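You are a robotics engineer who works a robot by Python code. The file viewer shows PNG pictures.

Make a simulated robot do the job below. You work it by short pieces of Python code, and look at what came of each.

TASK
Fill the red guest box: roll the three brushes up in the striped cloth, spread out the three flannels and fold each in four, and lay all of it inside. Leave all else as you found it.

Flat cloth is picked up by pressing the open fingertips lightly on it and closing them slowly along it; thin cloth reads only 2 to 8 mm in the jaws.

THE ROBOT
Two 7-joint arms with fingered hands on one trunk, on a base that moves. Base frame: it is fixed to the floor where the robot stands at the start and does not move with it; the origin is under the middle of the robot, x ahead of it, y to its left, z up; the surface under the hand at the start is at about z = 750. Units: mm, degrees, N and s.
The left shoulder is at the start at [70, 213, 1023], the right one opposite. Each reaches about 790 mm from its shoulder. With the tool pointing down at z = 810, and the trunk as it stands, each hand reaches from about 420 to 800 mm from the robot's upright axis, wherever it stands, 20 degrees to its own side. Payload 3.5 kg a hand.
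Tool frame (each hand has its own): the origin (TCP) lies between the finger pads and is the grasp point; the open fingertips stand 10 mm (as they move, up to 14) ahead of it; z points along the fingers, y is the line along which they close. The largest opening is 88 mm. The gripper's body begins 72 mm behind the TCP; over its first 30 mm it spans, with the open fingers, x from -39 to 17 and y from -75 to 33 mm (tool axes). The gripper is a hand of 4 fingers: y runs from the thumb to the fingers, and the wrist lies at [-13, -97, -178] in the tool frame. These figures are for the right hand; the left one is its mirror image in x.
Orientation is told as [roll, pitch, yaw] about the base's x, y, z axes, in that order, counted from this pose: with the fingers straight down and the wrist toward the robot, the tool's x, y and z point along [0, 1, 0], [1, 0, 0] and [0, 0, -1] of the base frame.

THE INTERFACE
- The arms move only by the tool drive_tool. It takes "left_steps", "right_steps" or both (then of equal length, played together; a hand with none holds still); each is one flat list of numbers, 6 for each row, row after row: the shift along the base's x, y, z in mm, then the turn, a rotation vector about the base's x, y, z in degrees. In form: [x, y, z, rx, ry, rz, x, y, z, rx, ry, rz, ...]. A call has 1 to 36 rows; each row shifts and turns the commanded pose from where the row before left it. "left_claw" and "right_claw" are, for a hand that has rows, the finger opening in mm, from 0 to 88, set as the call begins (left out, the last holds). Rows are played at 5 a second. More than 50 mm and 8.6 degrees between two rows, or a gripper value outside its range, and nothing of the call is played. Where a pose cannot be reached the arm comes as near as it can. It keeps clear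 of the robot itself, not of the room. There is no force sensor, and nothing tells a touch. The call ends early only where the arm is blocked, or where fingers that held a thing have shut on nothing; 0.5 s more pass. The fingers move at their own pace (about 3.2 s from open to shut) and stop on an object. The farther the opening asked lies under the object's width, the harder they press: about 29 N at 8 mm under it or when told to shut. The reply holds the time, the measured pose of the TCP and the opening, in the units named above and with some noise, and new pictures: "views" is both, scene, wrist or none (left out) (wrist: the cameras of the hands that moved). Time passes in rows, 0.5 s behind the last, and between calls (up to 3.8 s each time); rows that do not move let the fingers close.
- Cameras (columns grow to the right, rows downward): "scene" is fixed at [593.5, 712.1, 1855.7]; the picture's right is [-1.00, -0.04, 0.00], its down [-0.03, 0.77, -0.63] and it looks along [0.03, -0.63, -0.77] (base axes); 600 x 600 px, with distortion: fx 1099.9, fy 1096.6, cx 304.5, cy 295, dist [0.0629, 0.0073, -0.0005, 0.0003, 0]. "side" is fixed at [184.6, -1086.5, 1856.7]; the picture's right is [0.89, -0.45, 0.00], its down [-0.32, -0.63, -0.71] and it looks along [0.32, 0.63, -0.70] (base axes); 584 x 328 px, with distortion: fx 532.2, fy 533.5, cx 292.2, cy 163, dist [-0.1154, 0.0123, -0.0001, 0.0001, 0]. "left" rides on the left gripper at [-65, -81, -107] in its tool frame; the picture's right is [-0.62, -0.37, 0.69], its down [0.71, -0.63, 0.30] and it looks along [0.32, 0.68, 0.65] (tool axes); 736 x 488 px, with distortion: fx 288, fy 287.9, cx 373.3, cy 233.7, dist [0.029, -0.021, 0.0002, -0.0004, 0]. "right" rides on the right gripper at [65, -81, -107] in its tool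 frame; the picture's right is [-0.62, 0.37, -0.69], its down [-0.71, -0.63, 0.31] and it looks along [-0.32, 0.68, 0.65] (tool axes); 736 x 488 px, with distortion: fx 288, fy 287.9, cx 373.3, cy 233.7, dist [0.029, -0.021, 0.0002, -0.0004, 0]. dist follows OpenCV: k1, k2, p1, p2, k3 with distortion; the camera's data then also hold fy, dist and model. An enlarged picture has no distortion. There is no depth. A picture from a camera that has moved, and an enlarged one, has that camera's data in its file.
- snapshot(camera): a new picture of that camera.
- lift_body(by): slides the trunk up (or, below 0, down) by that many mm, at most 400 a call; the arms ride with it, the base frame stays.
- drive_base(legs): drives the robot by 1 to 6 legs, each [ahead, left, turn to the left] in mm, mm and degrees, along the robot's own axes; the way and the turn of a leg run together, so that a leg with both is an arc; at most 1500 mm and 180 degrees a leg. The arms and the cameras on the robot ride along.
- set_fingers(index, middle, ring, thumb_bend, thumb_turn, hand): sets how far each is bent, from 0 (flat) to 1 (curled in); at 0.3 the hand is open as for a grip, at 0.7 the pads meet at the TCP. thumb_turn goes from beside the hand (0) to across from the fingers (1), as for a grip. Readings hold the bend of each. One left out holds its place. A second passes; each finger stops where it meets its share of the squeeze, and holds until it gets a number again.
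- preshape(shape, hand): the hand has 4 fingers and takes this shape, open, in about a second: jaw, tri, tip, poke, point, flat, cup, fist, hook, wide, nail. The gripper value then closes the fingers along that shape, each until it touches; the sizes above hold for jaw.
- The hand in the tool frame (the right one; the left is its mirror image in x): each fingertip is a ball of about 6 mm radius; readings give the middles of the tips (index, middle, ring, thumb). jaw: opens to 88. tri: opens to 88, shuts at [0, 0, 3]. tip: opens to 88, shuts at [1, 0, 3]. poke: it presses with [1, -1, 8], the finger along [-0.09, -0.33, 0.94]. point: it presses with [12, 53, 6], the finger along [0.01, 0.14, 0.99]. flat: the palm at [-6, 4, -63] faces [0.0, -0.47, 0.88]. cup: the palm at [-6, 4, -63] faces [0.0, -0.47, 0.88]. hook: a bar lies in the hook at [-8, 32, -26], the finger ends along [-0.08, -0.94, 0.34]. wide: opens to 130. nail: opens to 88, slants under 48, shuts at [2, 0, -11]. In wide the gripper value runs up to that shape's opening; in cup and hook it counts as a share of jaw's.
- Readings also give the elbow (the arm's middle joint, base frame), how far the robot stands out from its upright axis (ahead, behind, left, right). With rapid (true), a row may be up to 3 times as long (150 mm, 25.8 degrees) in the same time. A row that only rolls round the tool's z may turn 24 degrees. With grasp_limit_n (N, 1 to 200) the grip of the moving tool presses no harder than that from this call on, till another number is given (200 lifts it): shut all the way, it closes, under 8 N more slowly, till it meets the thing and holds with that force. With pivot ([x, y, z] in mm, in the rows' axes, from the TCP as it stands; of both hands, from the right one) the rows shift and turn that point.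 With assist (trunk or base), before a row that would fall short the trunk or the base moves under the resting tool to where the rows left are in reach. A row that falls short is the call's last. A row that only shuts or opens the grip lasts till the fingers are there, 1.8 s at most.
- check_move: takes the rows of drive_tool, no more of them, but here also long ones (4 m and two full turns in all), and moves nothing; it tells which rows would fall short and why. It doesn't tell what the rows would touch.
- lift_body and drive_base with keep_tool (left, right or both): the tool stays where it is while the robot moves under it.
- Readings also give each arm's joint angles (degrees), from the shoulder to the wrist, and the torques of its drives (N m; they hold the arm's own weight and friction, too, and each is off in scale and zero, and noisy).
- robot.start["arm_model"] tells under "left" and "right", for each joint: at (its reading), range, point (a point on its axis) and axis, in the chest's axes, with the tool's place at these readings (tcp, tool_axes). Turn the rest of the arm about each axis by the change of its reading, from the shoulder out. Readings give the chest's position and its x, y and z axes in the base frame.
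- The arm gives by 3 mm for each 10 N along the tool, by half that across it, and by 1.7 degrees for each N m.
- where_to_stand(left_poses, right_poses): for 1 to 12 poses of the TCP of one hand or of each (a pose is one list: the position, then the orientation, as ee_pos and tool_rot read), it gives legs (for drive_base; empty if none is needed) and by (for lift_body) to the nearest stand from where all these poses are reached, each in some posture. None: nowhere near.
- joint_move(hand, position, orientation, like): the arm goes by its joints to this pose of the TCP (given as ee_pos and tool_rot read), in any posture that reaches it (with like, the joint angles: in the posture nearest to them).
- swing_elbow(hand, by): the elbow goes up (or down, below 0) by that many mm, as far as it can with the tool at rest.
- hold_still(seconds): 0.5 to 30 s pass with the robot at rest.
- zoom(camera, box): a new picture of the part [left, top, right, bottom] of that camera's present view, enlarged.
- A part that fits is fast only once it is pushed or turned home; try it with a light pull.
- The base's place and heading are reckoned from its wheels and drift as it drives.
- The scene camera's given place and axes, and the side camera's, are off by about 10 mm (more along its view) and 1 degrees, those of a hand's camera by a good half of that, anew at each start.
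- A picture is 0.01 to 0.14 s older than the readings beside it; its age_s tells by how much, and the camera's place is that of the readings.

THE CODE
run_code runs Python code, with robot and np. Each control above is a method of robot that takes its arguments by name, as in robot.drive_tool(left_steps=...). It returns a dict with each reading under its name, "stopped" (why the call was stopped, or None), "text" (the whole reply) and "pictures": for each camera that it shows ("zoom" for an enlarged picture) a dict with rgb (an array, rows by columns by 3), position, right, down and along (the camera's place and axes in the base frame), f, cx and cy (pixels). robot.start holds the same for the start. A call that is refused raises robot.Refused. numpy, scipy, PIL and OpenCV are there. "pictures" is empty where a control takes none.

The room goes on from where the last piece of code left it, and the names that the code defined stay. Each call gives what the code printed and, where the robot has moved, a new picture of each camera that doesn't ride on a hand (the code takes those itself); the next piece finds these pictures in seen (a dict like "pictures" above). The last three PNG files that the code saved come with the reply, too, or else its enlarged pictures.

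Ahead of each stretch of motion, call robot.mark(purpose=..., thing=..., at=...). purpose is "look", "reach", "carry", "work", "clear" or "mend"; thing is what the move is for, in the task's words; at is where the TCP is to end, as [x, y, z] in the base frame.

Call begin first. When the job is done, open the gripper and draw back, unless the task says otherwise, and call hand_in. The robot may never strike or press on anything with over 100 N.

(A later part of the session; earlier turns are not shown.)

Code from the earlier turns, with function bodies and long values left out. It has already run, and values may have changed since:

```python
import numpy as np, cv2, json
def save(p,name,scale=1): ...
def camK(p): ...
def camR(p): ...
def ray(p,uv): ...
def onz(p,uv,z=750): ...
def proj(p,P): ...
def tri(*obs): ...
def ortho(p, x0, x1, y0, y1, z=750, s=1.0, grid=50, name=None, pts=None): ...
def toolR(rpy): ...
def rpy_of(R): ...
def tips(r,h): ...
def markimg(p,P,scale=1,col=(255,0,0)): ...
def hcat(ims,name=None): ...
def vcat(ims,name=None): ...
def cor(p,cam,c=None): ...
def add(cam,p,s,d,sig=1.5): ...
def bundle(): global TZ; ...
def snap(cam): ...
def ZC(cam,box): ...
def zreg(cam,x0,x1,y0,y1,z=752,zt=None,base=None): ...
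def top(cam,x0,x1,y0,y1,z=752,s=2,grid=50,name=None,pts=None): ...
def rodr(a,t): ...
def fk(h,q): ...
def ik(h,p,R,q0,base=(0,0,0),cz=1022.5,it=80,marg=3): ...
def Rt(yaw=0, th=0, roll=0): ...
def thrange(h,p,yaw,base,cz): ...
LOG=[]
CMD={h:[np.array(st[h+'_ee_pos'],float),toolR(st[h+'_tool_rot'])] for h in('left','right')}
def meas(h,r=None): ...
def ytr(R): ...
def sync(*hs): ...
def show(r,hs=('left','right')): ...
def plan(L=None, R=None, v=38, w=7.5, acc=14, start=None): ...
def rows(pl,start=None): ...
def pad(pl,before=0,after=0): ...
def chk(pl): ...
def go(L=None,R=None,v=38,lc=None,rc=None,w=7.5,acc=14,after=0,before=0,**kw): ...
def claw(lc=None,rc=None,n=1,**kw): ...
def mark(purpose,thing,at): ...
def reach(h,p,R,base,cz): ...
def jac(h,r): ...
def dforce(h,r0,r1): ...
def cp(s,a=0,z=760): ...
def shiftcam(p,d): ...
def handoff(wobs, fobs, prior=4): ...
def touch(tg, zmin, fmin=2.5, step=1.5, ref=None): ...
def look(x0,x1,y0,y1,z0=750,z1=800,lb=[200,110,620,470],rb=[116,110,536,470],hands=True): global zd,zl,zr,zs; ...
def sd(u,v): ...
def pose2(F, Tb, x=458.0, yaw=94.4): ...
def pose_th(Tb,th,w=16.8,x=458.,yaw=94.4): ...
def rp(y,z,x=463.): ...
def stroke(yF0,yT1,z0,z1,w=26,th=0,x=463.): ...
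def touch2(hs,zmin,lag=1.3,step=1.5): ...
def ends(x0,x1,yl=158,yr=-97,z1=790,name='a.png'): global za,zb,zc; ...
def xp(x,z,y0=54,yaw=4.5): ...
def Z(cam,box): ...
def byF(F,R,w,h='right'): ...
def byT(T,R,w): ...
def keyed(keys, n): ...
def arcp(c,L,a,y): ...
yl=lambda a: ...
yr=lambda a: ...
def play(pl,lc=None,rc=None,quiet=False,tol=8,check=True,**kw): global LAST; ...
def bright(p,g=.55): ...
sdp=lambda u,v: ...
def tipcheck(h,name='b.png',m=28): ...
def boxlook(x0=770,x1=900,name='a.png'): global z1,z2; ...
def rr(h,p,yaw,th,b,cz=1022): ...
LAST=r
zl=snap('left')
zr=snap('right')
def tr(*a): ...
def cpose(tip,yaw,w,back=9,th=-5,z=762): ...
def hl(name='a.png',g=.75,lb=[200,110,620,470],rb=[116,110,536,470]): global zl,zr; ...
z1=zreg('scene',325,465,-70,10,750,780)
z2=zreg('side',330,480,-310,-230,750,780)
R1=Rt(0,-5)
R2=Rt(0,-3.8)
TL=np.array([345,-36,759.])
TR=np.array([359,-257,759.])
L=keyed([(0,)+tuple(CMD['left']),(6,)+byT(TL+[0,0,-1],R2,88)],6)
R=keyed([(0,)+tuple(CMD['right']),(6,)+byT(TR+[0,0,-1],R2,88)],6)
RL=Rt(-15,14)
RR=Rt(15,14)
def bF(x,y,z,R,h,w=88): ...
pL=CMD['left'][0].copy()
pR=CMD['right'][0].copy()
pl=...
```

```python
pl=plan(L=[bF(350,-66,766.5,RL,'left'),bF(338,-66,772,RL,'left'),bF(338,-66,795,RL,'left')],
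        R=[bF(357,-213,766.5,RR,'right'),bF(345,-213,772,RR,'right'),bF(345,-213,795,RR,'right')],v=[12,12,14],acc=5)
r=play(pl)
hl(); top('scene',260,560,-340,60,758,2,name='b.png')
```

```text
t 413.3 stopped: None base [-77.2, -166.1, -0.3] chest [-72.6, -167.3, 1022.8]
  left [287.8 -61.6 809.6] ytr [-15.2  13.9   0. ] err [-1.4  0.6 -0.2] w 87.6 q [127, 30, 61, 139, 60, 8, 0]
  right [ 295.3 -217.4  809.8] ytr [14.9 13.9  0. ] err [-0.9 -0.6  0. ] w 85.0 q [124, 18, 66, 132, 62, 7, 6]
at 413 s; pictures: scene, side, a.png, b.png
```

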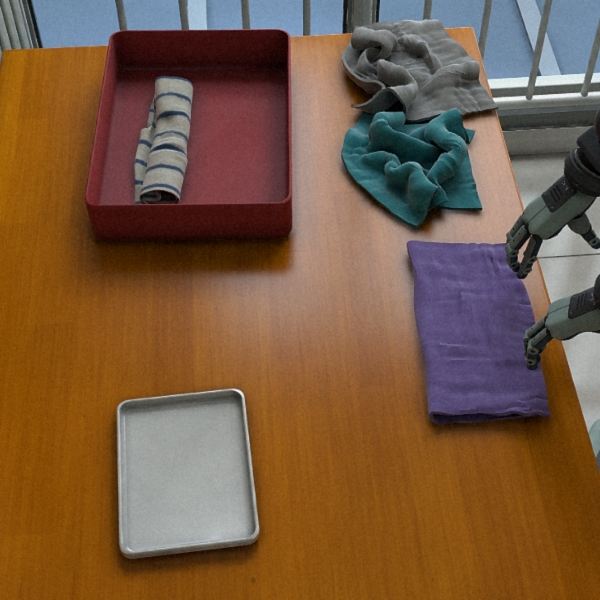

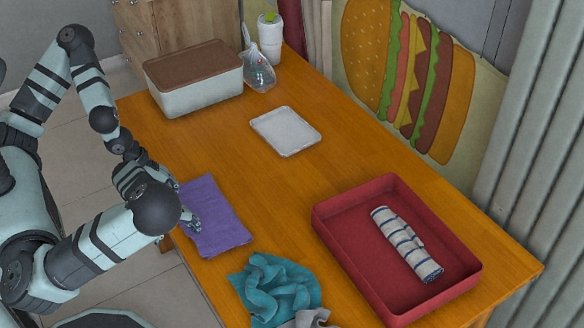

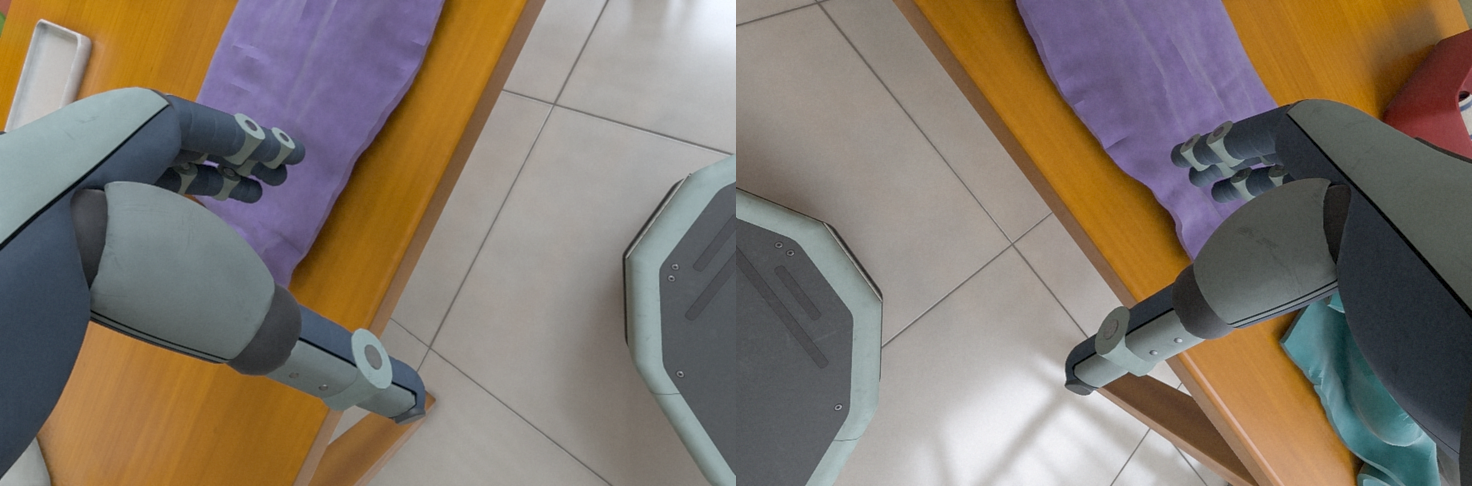

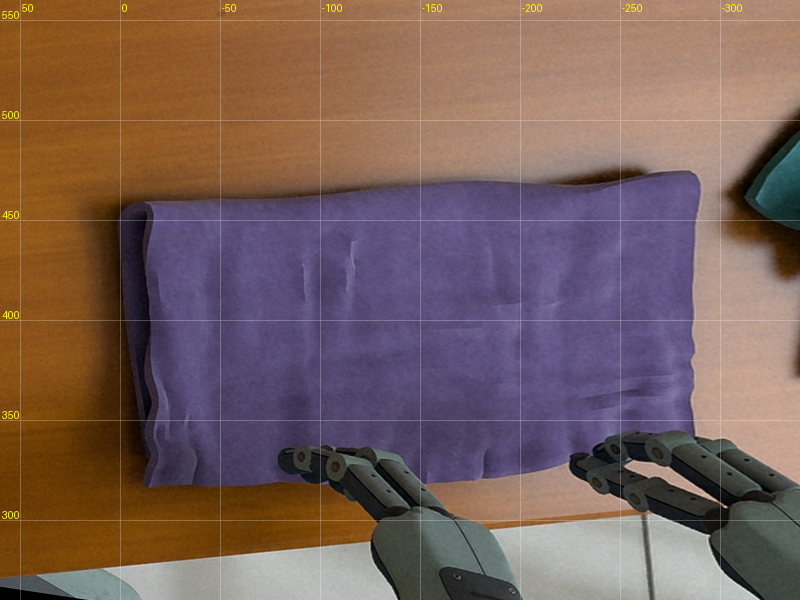

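```python
a=top('scene',600,930,-690,-270,765,2); b=top('side',600,930,-690,-270,765,2)
hcat([a,b],'a.png')
a=top('scene',290,500,-320,30,761,2); b=top('side',290,500,-320,30,761,2); hcat([a,b],'b.png')
```

```text
at 413 s; pictures: a.png, b.png
```

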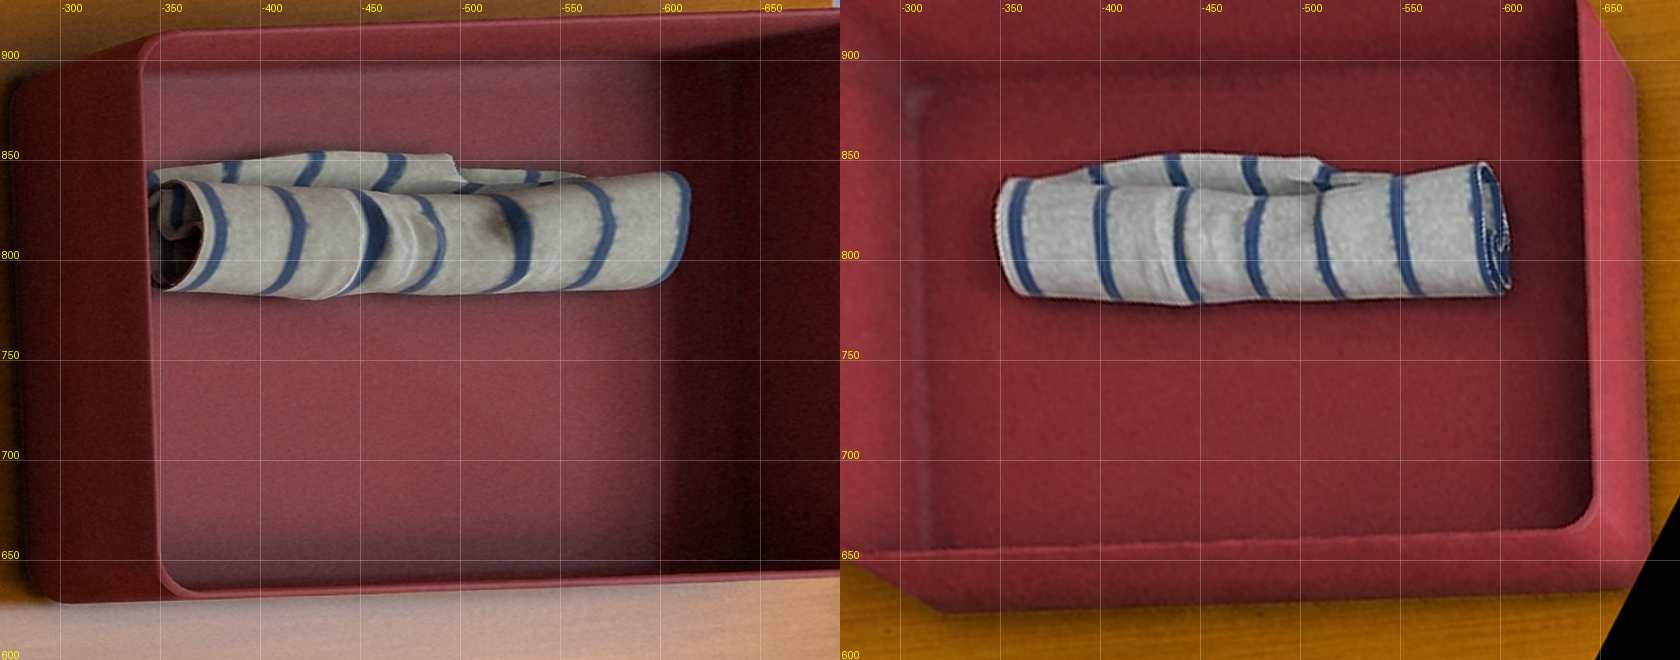

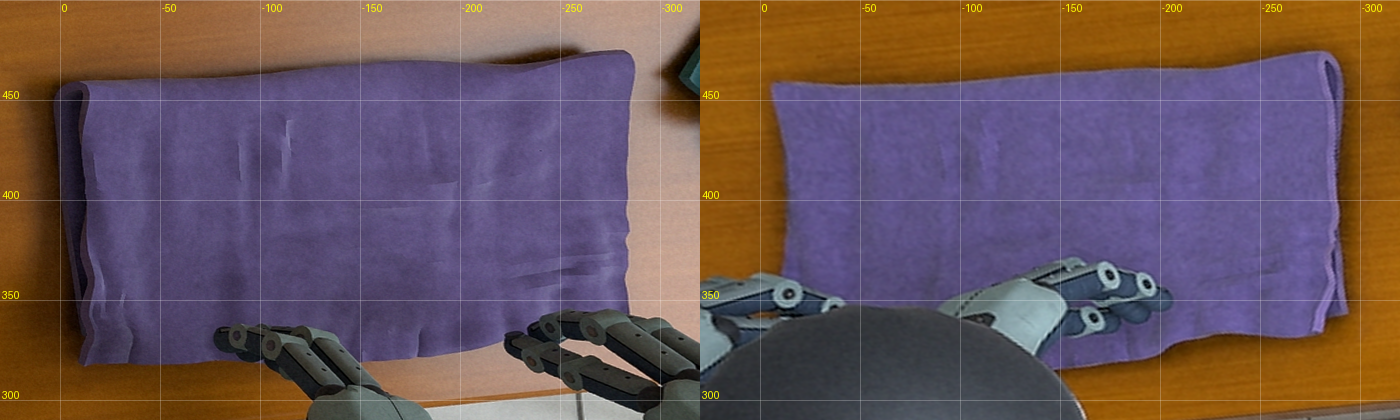

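```python
b0=(-77.2,-166.1,0)
print('now',rr('right',[400,-148,767],93,0,b0),rr('right',[400,-148,930],93,0,b0),rr('left',[400,-140,767],-87,0,b0))
for b in [(100,-430,0),(130,-430,0),(100,-350,0)]:
    print(b)
    print(' R',[rr('right',p,92,t,b) for p,t in (([720,-645,900],0),([720,-645,870],10),([720,-520,775],35),([720,-490,880],10),([720,-360,775],35))])
    print(' L push',[rr('left',p,y,t,b) for p,y,t in (([770,-465,775],0,-10),([815,-465,775],0,-15),([815,-465,775],-15,-15),([770,-465,860],0,-10))])
    print(' Lpack',[rr('left',p,-88,t,b) for p,t in (([720,-310,900],0),([720,-440,775],35),([720,-470,880],10),([720,-600,775],35))])
```

```text
now 0.0 0.0 0.0
(100, -430, 0)
 R [0.0, 0.1, 0.2, 0.2, 59.7]
 L push [0.1, 0.0, 0.0, 0.1]
 Lpack [0.0, 27.7, 1.3, 126.7]
(130, -430, 0)
 R [0.2, 0.1, 0.2, 0.1, 50.8]
 L push [0.1, 0.1, 0.0, 0.1]
 Lpack [0.0, 20.5, 0.1, 105.9]
(100, -350, 0)
 R [3.6, 0.2, 0.0, 0.3, 14.8]
 L push [0.2, 20.2, 4.3, 0.2]
 Lpack [0.0, 75.5, 26.2, 174.4]
at 413 s; pictures: none, as the robot has not moved
```

```python
mark('reach','purple flannel',[398,-148,765])
RP=Rt(93,-0.8)
go(L=[([340,20,845],Rt(-8,8)),([400,110,880],Rt(0,0))],R=[([345,-190,812],Rt(50,8)),([398,-148,780],RP)],v=36,lc=20,rc=88)
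zr=snap('right'); save(bright(zr,.75),'a.png',1); top('scene',290,500,-320,30,761,2,name='b.png')
print(tips(LAST,'right').round(1))
```

```text
t 417.3 stopped: None base [-77.2, -166.1, -0.3] chest [-72.3, -166.8, 1022.9]
  left [399.2 110.4 879.6] ytr [-0.3  0.1  0. ] err [-0.8  0.4 -0.4] w 20.6 q [138, 62, 54, 124, 65, 10, -32]
  right [ 397.2 -148.7  780.3] ytr [93.  -0.8 -0. ] err [-0.8 -0.7  0.3] w 85.0 q [108, 20, 59, 93, 26, -25, -97]
[[ 389.2 -100.6  778.7]
 [ 403.6  -98.5  777.5]
 [ 417.4  -98.5  781.4]
 [ 399.5 -199.   778.8]]
at 417 s; pictures: scene, side, a.png, b.png
```

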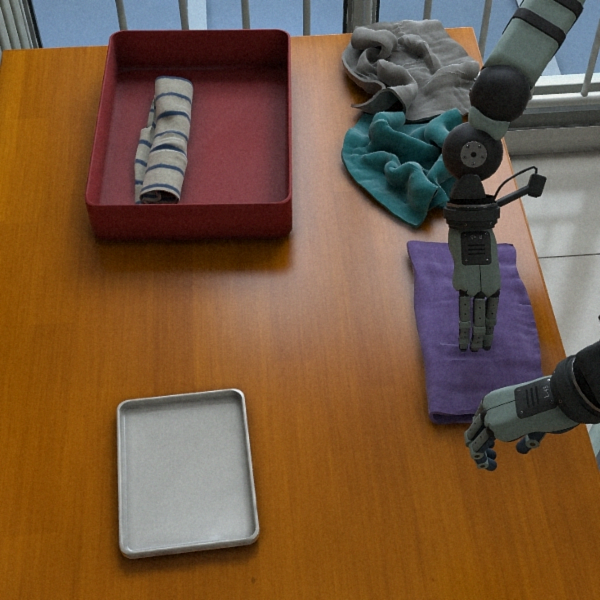

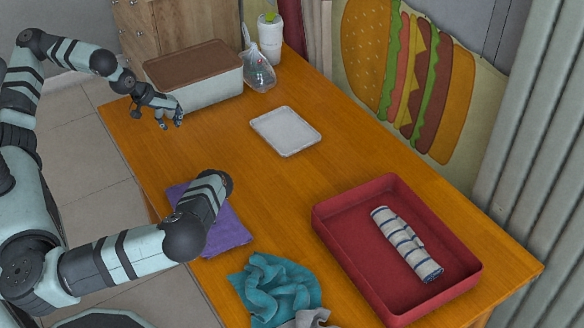

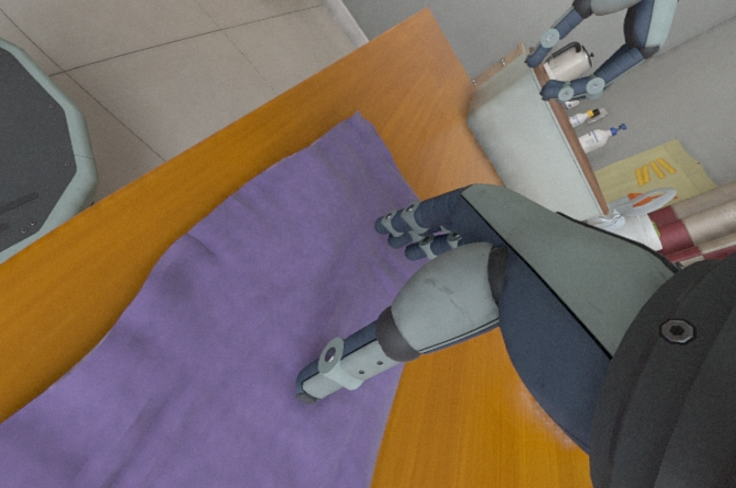

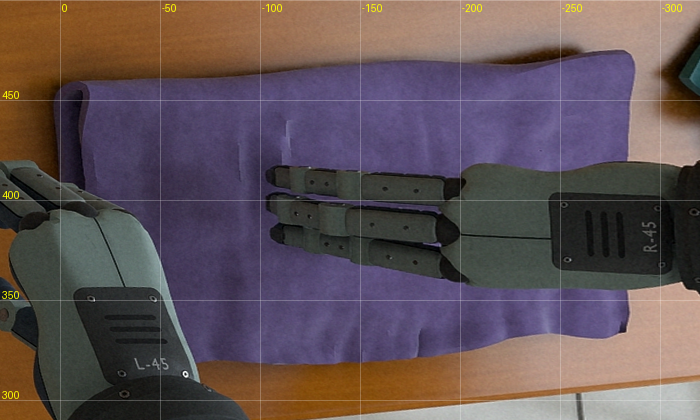

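```python
go(R=[([398,-153,764.5],RP)],v=8,acc=5)
r=claw(rc=0,n=16,grasp_limit_n=7)
print(r['right_fingertips'])
zr=ZC('right',[116,110,536,470]); save(bright(zr,.75),'a.png',1.3); top('scene',290,500,-320,30,761,2,name='b.png')
```

```text
t 418.3 stopped: None base [-77.2, -166.1, -0.3] chest [-72.3, -166.7, 1022.9]
  right [ 397.2 -153.1  764.8] ytr [93.  -0.8 -0. ] err [-0.8 -0.1  0.3] w 85.0 q [106, 21, 58, 93, 25, -24, -99]
t 425.5 stopped: None base [-77.2, -166.1, -0.3] chest [-72.5, -166.8, 1022.9]
  right [ 397.1 -153.2  765.3] ytr [93.  -0.7  0. ] err [-0.9 -0.2  0.8] w 17.7 q [106, 21, 58, 93, 25, -24, -99]
[[3.0, 23.5, 3.3], [-10.1, -1.9, 2.5], [-23.4, 0.6, 1.0], [0.0, -22.3, 1.1]]
at 426 s; pictures: scene, side, a.png, b.png
```

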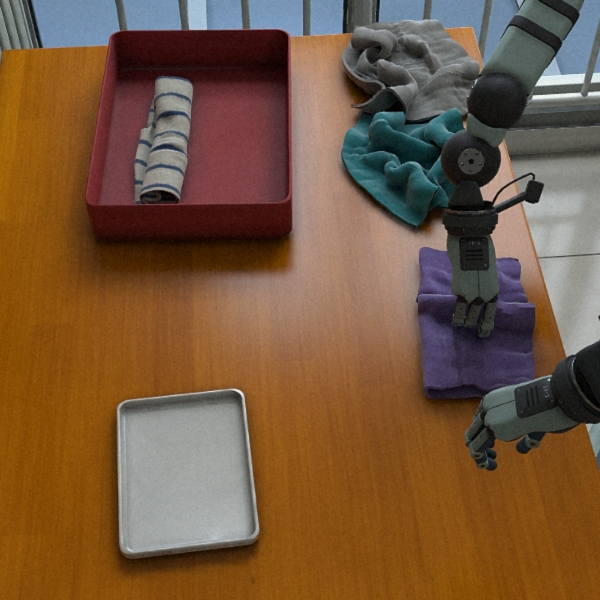

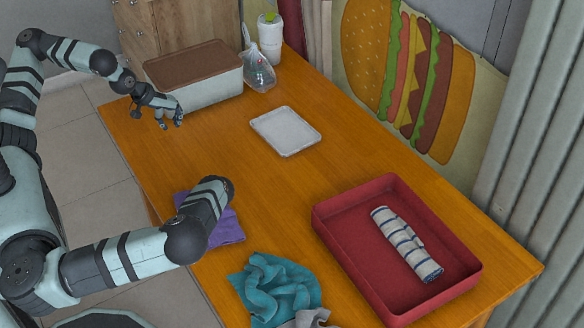

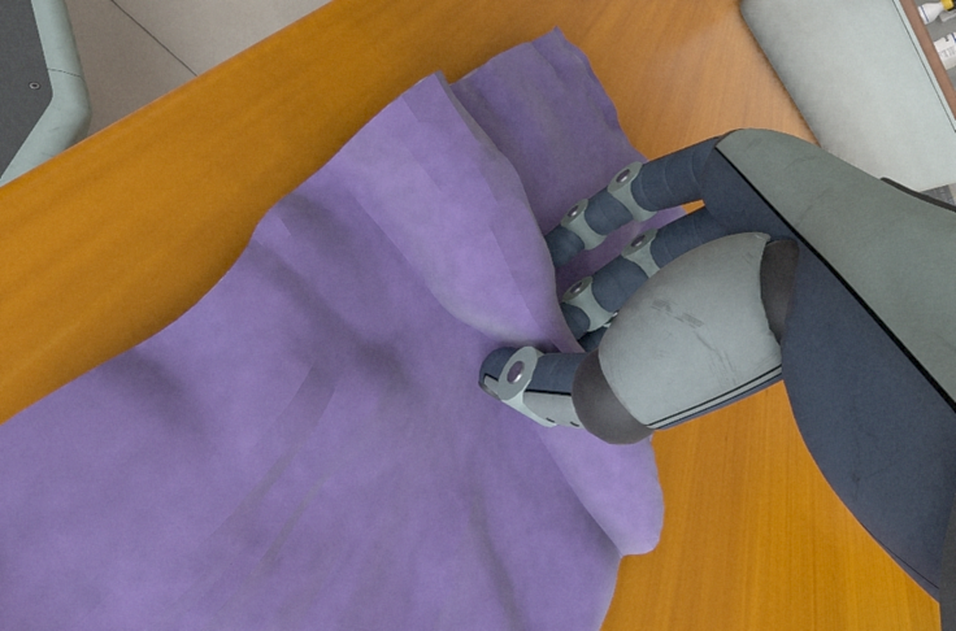

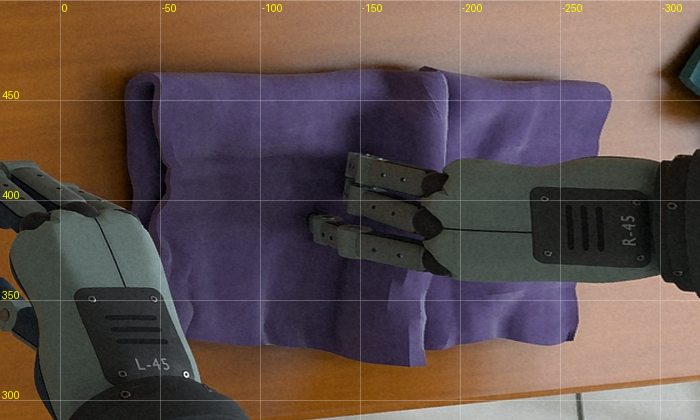

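```python
mark('work','purple flannel',[398,-157,815])
pl=plan(R=[([398,-155,772],RP),([398,-157,815],RP)],v=[5,14],acc=5)
r=play(pad(pl,3,0),rc=0,grasp_limit_n=15)
print(r['right_fingertips'])
zr=ZC('right',[16,50,536,488]); save(bright(zr,.75),'a.png',1.3)
z1=zreg('scene',310,490,-260,-40,750,830); z2=zreg('side',310,490,-260,-40,750,830); hcat([bright(z1,.7),bright(z2,.7)],'b.png')
```

```text
t 428.4 stopped: None base [-77.2, -166.1, -0.3] chest [-72.3, -166.8, 1022.8]
  right [ 397.2 -157.2  815. ] ytr [93.  -0.8 -0. ] err [-0.8 -0.2  0. ] w 12.2 q [112, 23, 62, 95, 29, -28, -96]
[[4.6, 15.0, 1.6], [-6.8, 0.8, 4.0], [-23.2, -1.1, 1.5], [1.0, -15.9, 2.6]]
at 428 s; pictures: scene, side, a.png, b.png
```

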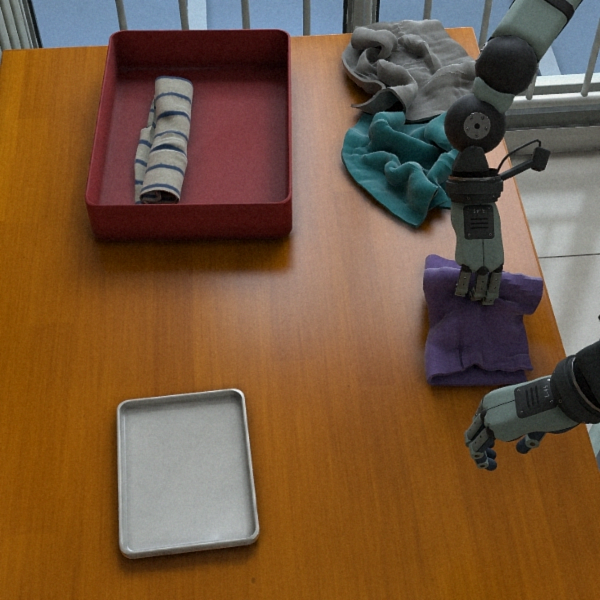

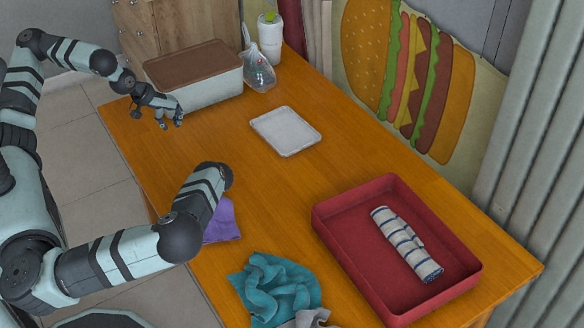

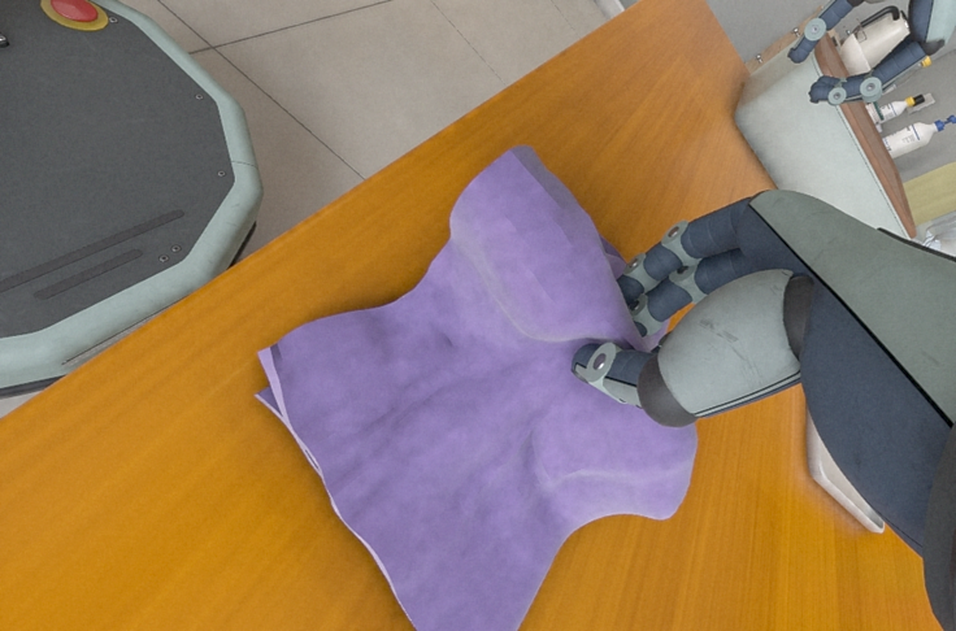

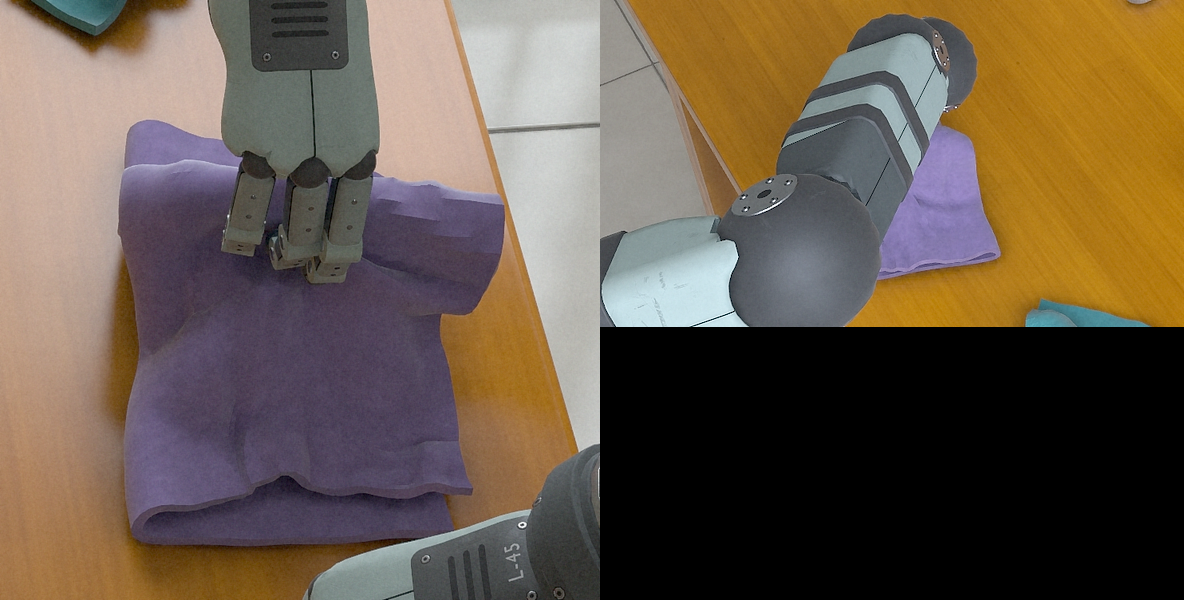

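```python
mark('work','purple flannel',[430,-170,960])
go(R=[([398,-159,885],RP),([430,-170,960],RP)],v=[16,22],acc=6)
print(LAST['right_fingertips'])
zr=ZC('right',[116,150,536,488]); save(bright(zr,.75),'a.png',1.3)
z1=zreg('scene',330,520,-220,-120,820,980); z2=zreg('side',330,520,-220,-120,820,980); zl=snap('left'); hcat([bright(z1,.7),bright(z2,.7),bright(zl,.7)],'b.png')
```

```text
t 431.3 stopped: None base [-77.2, -166.1, -0.3] chest [-72.3, -166.8, 1022.8]
  right [ 429.4 -170.9  960.2] ytr [92.8 -0.9 -0.1] err [-0.6 -0.9  0.2] w 12.2 q [127, 20, 63, 82, 34, -50, -93]
[[4.6, 15.0, 1.6], [-6.8, 0.8, 4.0], [-23.2, -1.1, 1.5], [1.0, -15.9, 2.6]]
at 432 s; pictures: scene, side, a.png, b.png
```

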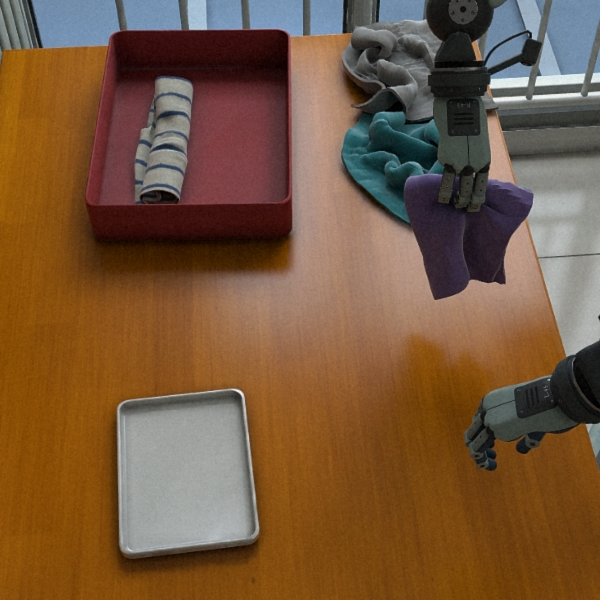

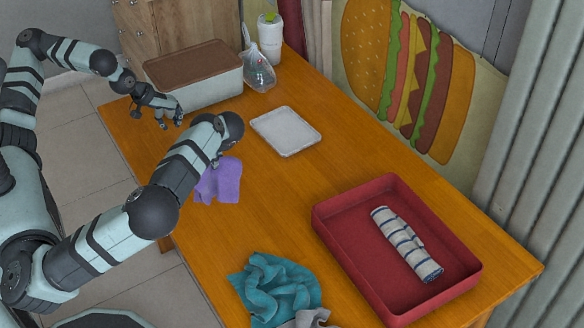

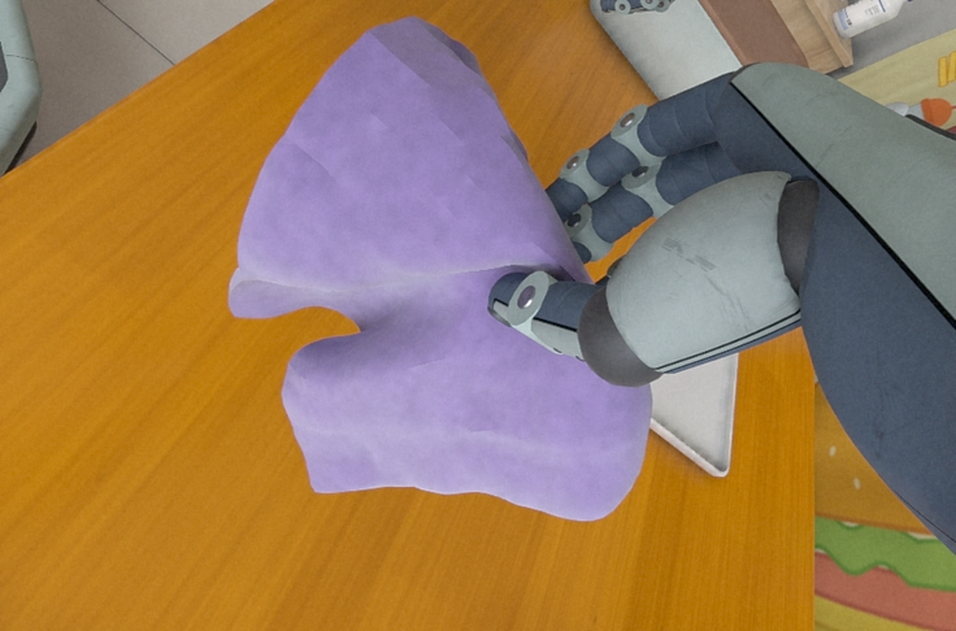

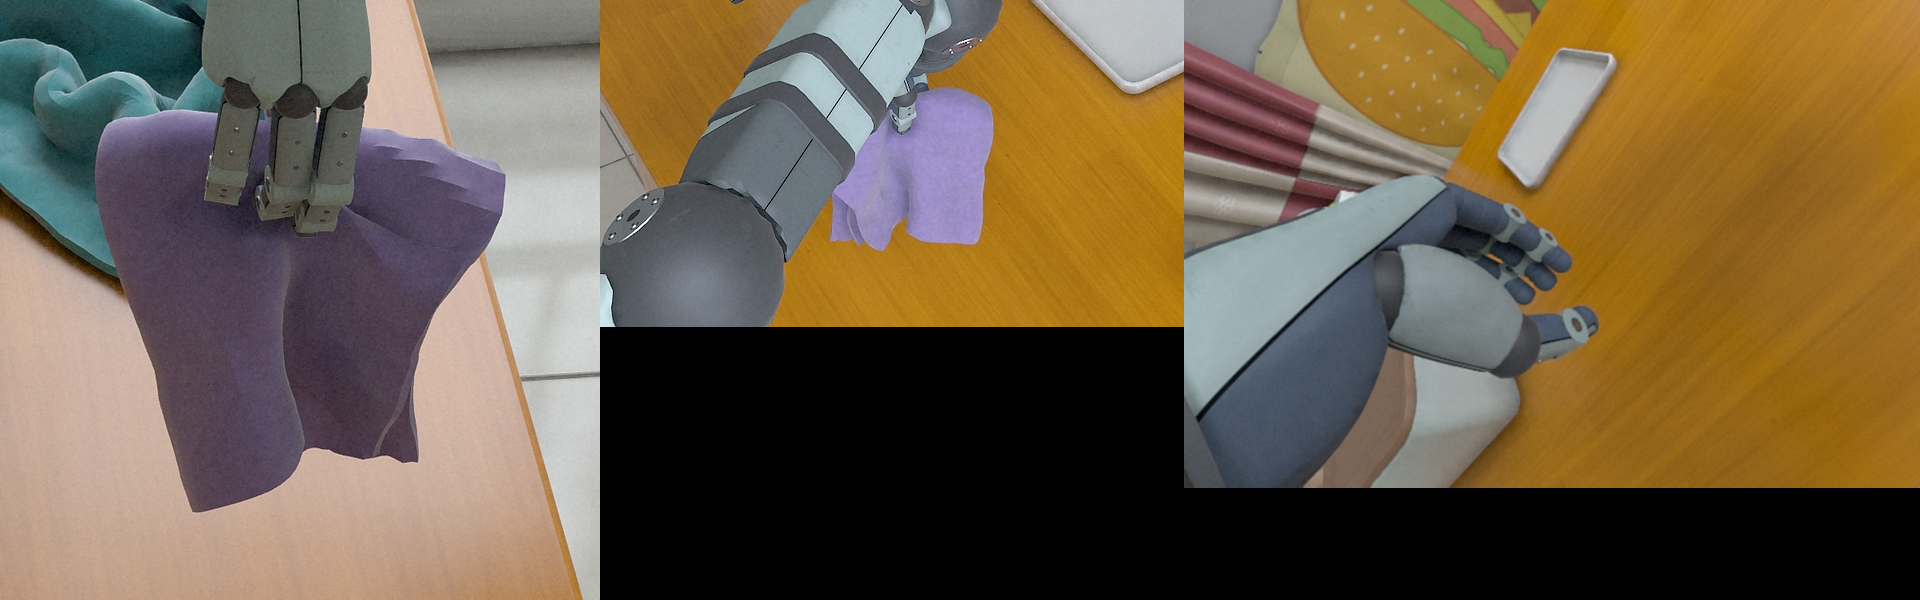

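```python
for b in [(100,-330,0),(100,-360,0),(130,-330,0),(130,-360,0),(100,-390,0)]:
    print(b,' R',[rr('right',p,92,t,b) for p,t in (([700,-640,960],0),([728,-600,880],5),([728,-500,800],25),([728,-350,778],35),([728,-350,778],28),([728,-350,778],20))],
      ' L',[rr('left',p,y,t,b) for p,y,t in (([712,-462,865],-15,0),([712,-462,770],-15,0),([762,-462,770],-15,0),([762,-462,770],-5,0))])
print(robot.start['text'][:1500] if 'text' in robot.start else '')
```

```text
(100, -330, 0)  R [0.3, 0.3, 0.1, 16.7, 10.8, 3.7]  L [0.3, 0.3, 12.1, 23.7]
(100, -360, 0)  R [0.1, 0.2, 0.2, 31.5, 19.7, 12.1]  L [0.0, 0.0, 9.7, 0.6]
(130, -330, 0)  R [0.1, 0.0, 0.1, 0.2, 0.0, 0.0]  L [0.0, 0.0, 0.2, 2.0]
(130, -360, 0)  R [0.0, 0.3, 0.0, 17.8, 0.2, 0.0]  L [0.1, 0.1, 0.3, 0.3]
(100, -390, 0)  R [0.2, 0.1, 0.1, 46.9, 32.3, 19.5]  L [0.0, 0.1, 0.1, 0.2]
time: 0.0
left_ee_pos: [417.6, 213.3, 936.6]
left_tool_rot: [0.2, 0.1, -0.2]
left_width: 87.6
left_shape: jaw
left_bend: [0.3, 0.3, 0.3, 0.3, 0.97]
left_fingertips: [[-5.2, 49.1, 2.2], [9.3, 50.0, 3.0], [22.7, 51.0, 0.5], [0.3, -50.1, 1.0]]
left_joint angles: [158.3, 47.8, 48.4, 137.1, 63.6, -1.9, -8.1]
left_joint torques: [7.95, -6.42, 4.66, -2.55, -0.13, 0.44, 0.15]
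left_elbow: [167.0, 417.1, 1215.0]
right_ee_pos: [533.6, -195.7, 983.3]
right_tool_rot: [-0.3, 0.4, -0.4]
right_width: 87.6
right_shape: jaw
right_bend: [0.3, 0.3, 0.3, 0.3, 0.97]
right_fingertips: [[5.0, 48.8, 2.0], [-8.7, 49.9, 3.1], [-22.7, 50.4, -0.1], [0.8, -50.1, 1.9]]
right_joint angles: [145.2, 35.1, 53.7, 104.0, 62.3, -8.5, -23.6]
right_joint torques: [12.19, -2.54, 5.27, -3.17, -0.4, 0.34, -0.02]
right_elbow: [230.0, -362.9, 1222.1]
trunk travel left (down, up): [-586.0, 254.0]
robot x, y, heading: [0.8, 1.0, -0.0]
stands out: [600.0, 260.0, 490.0, 440.0]
chest position: [2.6, 0.2, 1022.5]
chest axes: [[1.0, 0.0, -0.0026], [0.0, 1.0, -0.0002], [0.0026, 0.0002, 1.0]]
at 432 s; pictures: none, as the robot has not moved
```

```python
s=[]
for r in LOG:
    b=tuple(r.get('robot x, y, heading',()))
    if not s or np.abs(np.array(b)-s[-1]).max()>10: s.append(b)
print(s)
p=snap('side'); save(ZC('side',[0,100,260,328]),'a.png',1.6)
pr=snap('right'); save(bright(pr,.7),'b.png',1.2)
```

```text
[(79.7, -0.9, 0.1), (-36.9, 76.2, -0.4), (105.5, -185.3, -0.1), (-77.2, -166.1, -0.3)]
at 432 s; pictures: a.png, b.png
```

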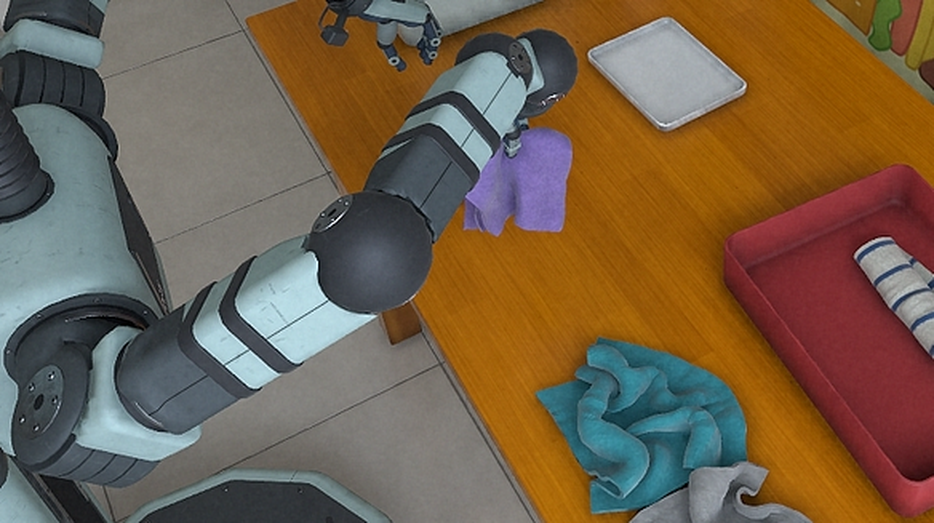

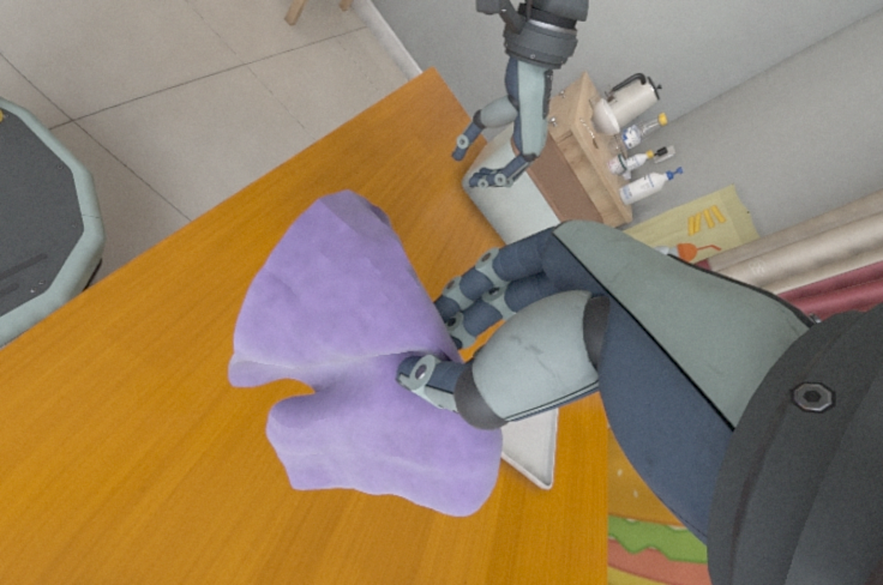

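```python
def drive_to(x,y):
    global LAST
    bx,by,hd=LAST['robot x, y, heading']; a=np.radians(hd); dx,dy=x-bx,y-by
    leg=[float(dx*np.cos(a)+dy*np.sin(a)),float(-dx*np.sin(a)+dy*np.cos(a)),float(-hd) if abs(hd)>1 else 0.]
    r=robot.drive_base(legs=[leg]); LAST=r; LOG.append({k:v for k,v in r.items() if k!='pictures'}); sync(); show(r,['left','right']); return r
mark('carry','purple flannel',[628,-335,960])
r=drive_to(122,-330)
look(560,760,-420,-40,800,980,hands=False)
```

```text
t 434.1 stopped: None base [124.8, -333.7, -0.2] chest [125.3, -328.6, 1022.9]
  left [596.6 -52.1 879.5] ytr [-0.4  0.1  0. ] err [0. 0. 0.] w 20.6 q [138, 62, 54, 124, 65, 10, -32]
  right [ 627.2 -333.3  959.7] ytr [92.8 -0.9 -0.1] err [0. 0. 0.] w 12.2 q [126, 20, 63, 82, 34, -50, -93]
at 435 s; pictures: scene, side, b.png
```

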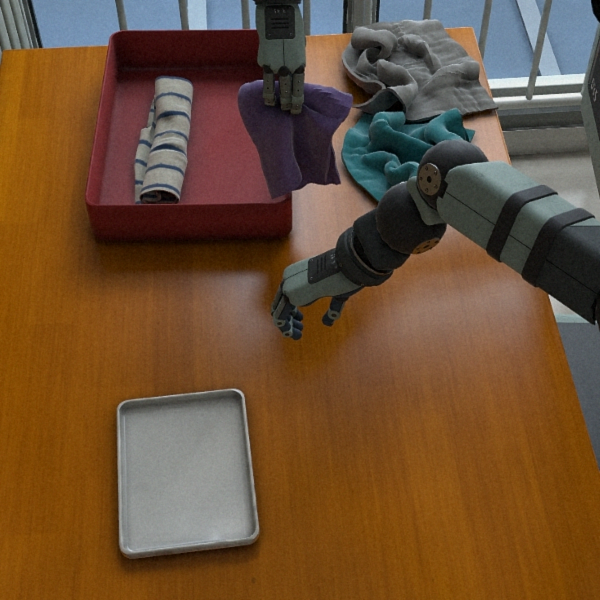

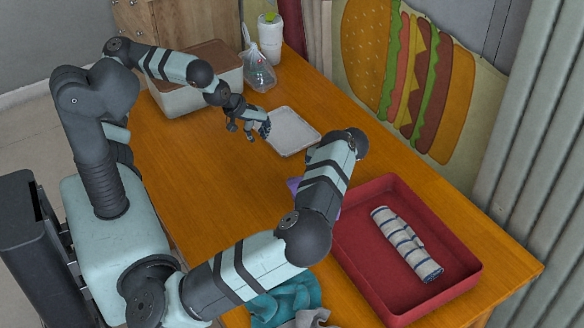

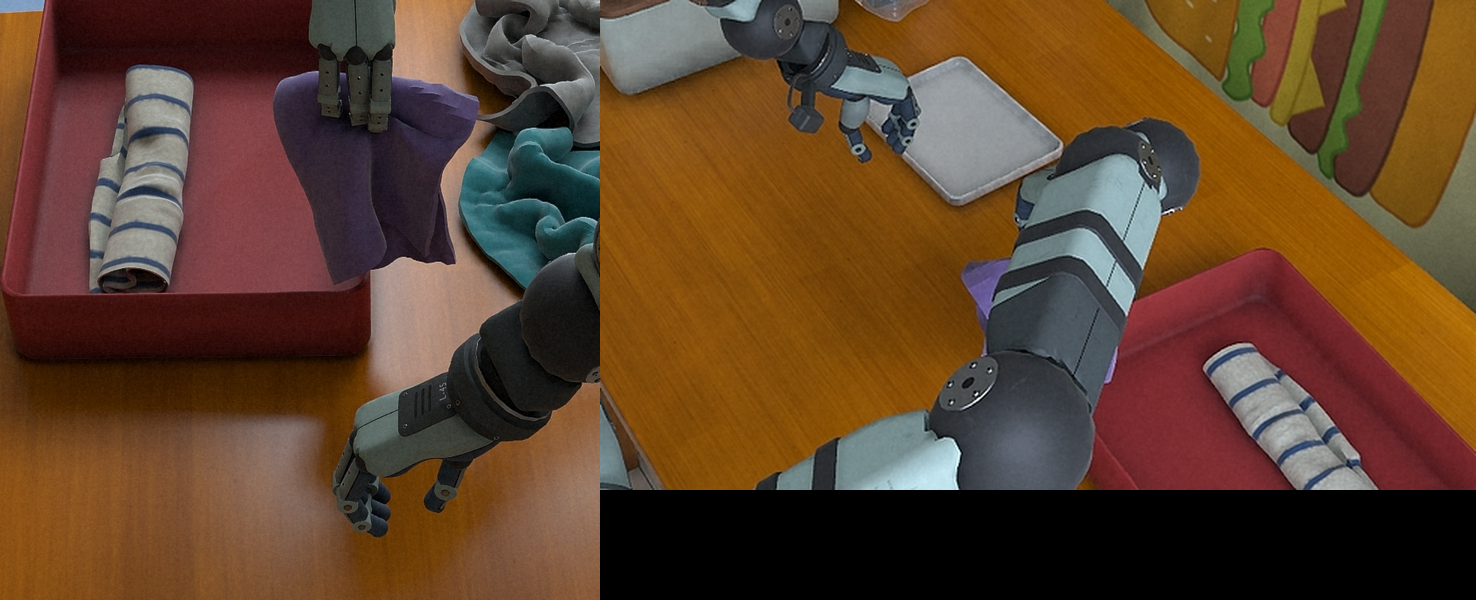

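```python
mark('reach','striped cloth roll',[712,-462,770])
RLp=Rt(-12,0)
go(L=[([660,-250,885],Rt(-6,0)),([708,-455,850],RLp)],R=[([680,-500,962],Rt(92,0)),([722,-650,960],Rt(92,0))],v=38,lc=88)
zl=ZC('left',[150,0,736,488]); save(bright(zl,.75),'a.png',1.3); tipcheck('left')
print(tips(LAST,'left').round(1))
```

```text
t 439.6 stopped: None base [124.8, -333.7, -0.1] chest [126.8, -331.4, 1022.9]
  left [ 709.  -456.3  850.1] ytr [-11.9  -0.1   0.3] err [ 1.  -1.3  0.1] w 81.5 q [115, -18, 60, 58, 55, -5, -20]
  right [ 722.7 -652.3  959.6] ytr [92.   0.1  0.2] err [ 0.7 -2.3 -0.4] w 12.2 q [110, 25, 30, 17, 0, -104, -101]
[[ 756.1 -471.7  847.8]
 [ 759.6 -457.6  846.4]
 [ 763.8 -444.   850.4]
 [ 660.7 -445.8  849.2]]
at 441 s; pictures: scene, side, a.png, b.png
```

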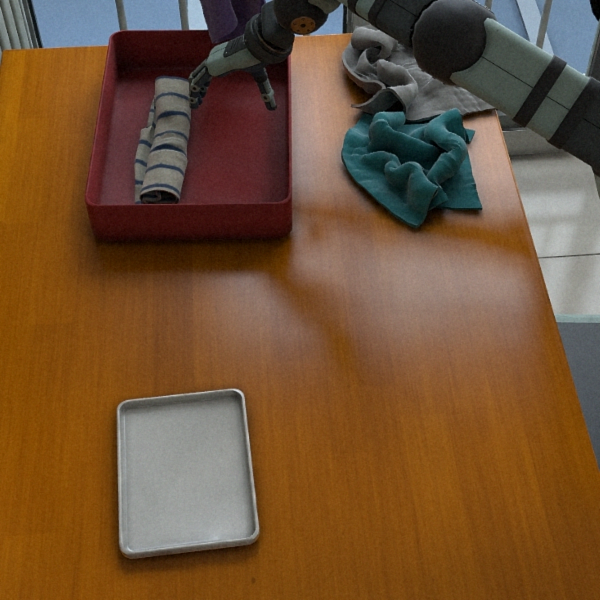

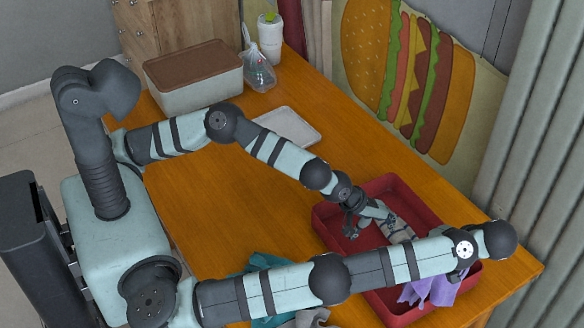

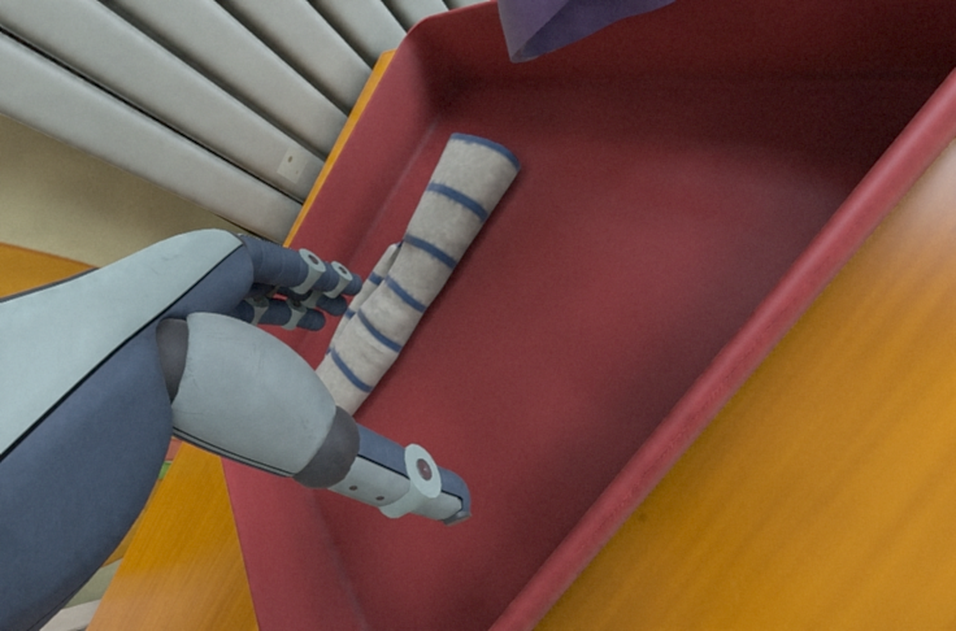

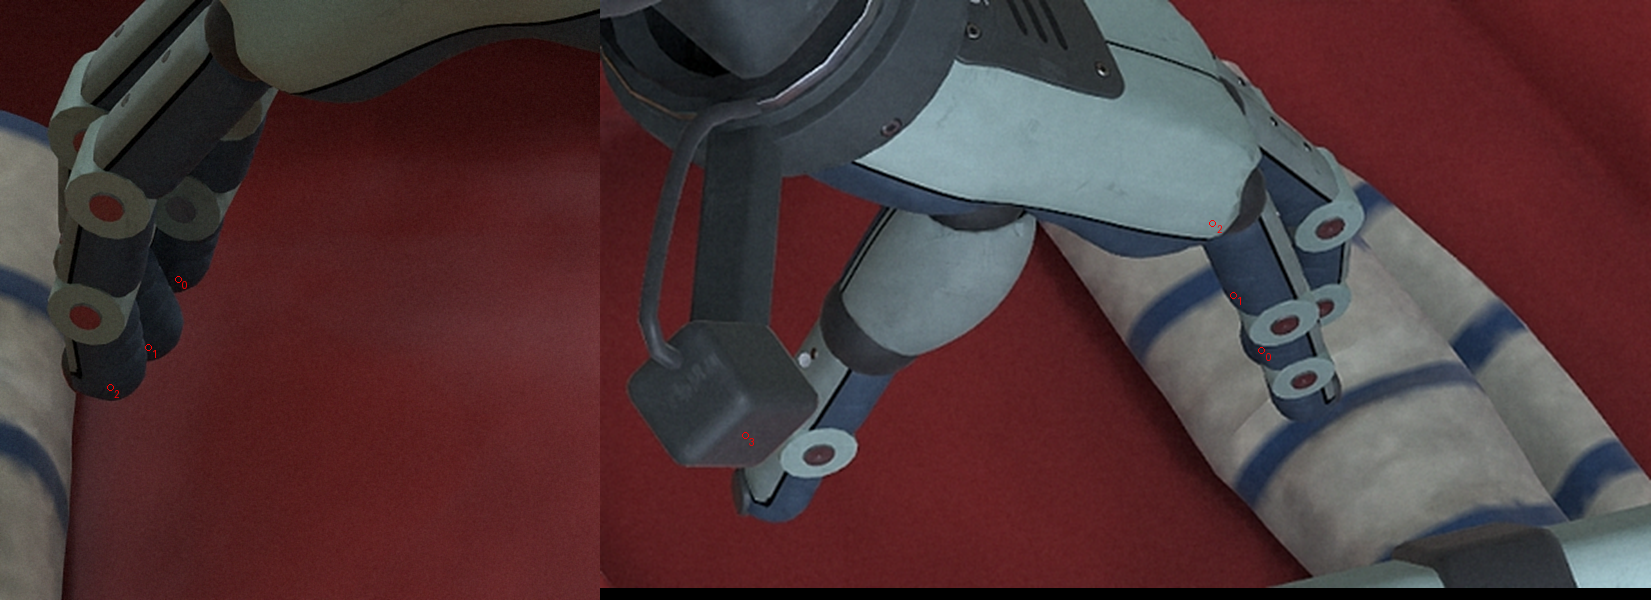

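```python
mark('work','striped cloth roll',[760,-460,768])
RLq=Rt(-5,0)
go(L=[([715,-458,800],Rt(-8,0)),([717,-459,772],RLq),([730,-459,768],RLq),([761,-459,768],RLq)],v=[22,14,9,9],acc=6,quiet=True)
mark('clear','striped cloth roll',[600,-120,900])
go(L=[([748,-458,780],RLq),([730,-440,862],RLq),([660,-270,895],Rt(-3,0)),([600,-110,900],Rt(0,0))],v=[14,28,38,38],acc=9)
a=top('scene',600,930,-690,-270,765,2); save_=a.save('a.png') if hasattr(a,'save') else None
look(620,820,-700,-580,820,990,hands=False)
```

```text
t 450.1 stopped: None base [124.9, -333.8, -0.1] chest [126.0, -330.0, 1022.5]
  left [ 600.7 -111.9  900.3] ytr [-0.2 -0.1 -0.1] err [ 0.7 -1.9  0.3] w 82.4 q [133, 52, 65, 125, 70, 9, -19]
at 451 s; pictures: scene, side, a.png, b.png
```

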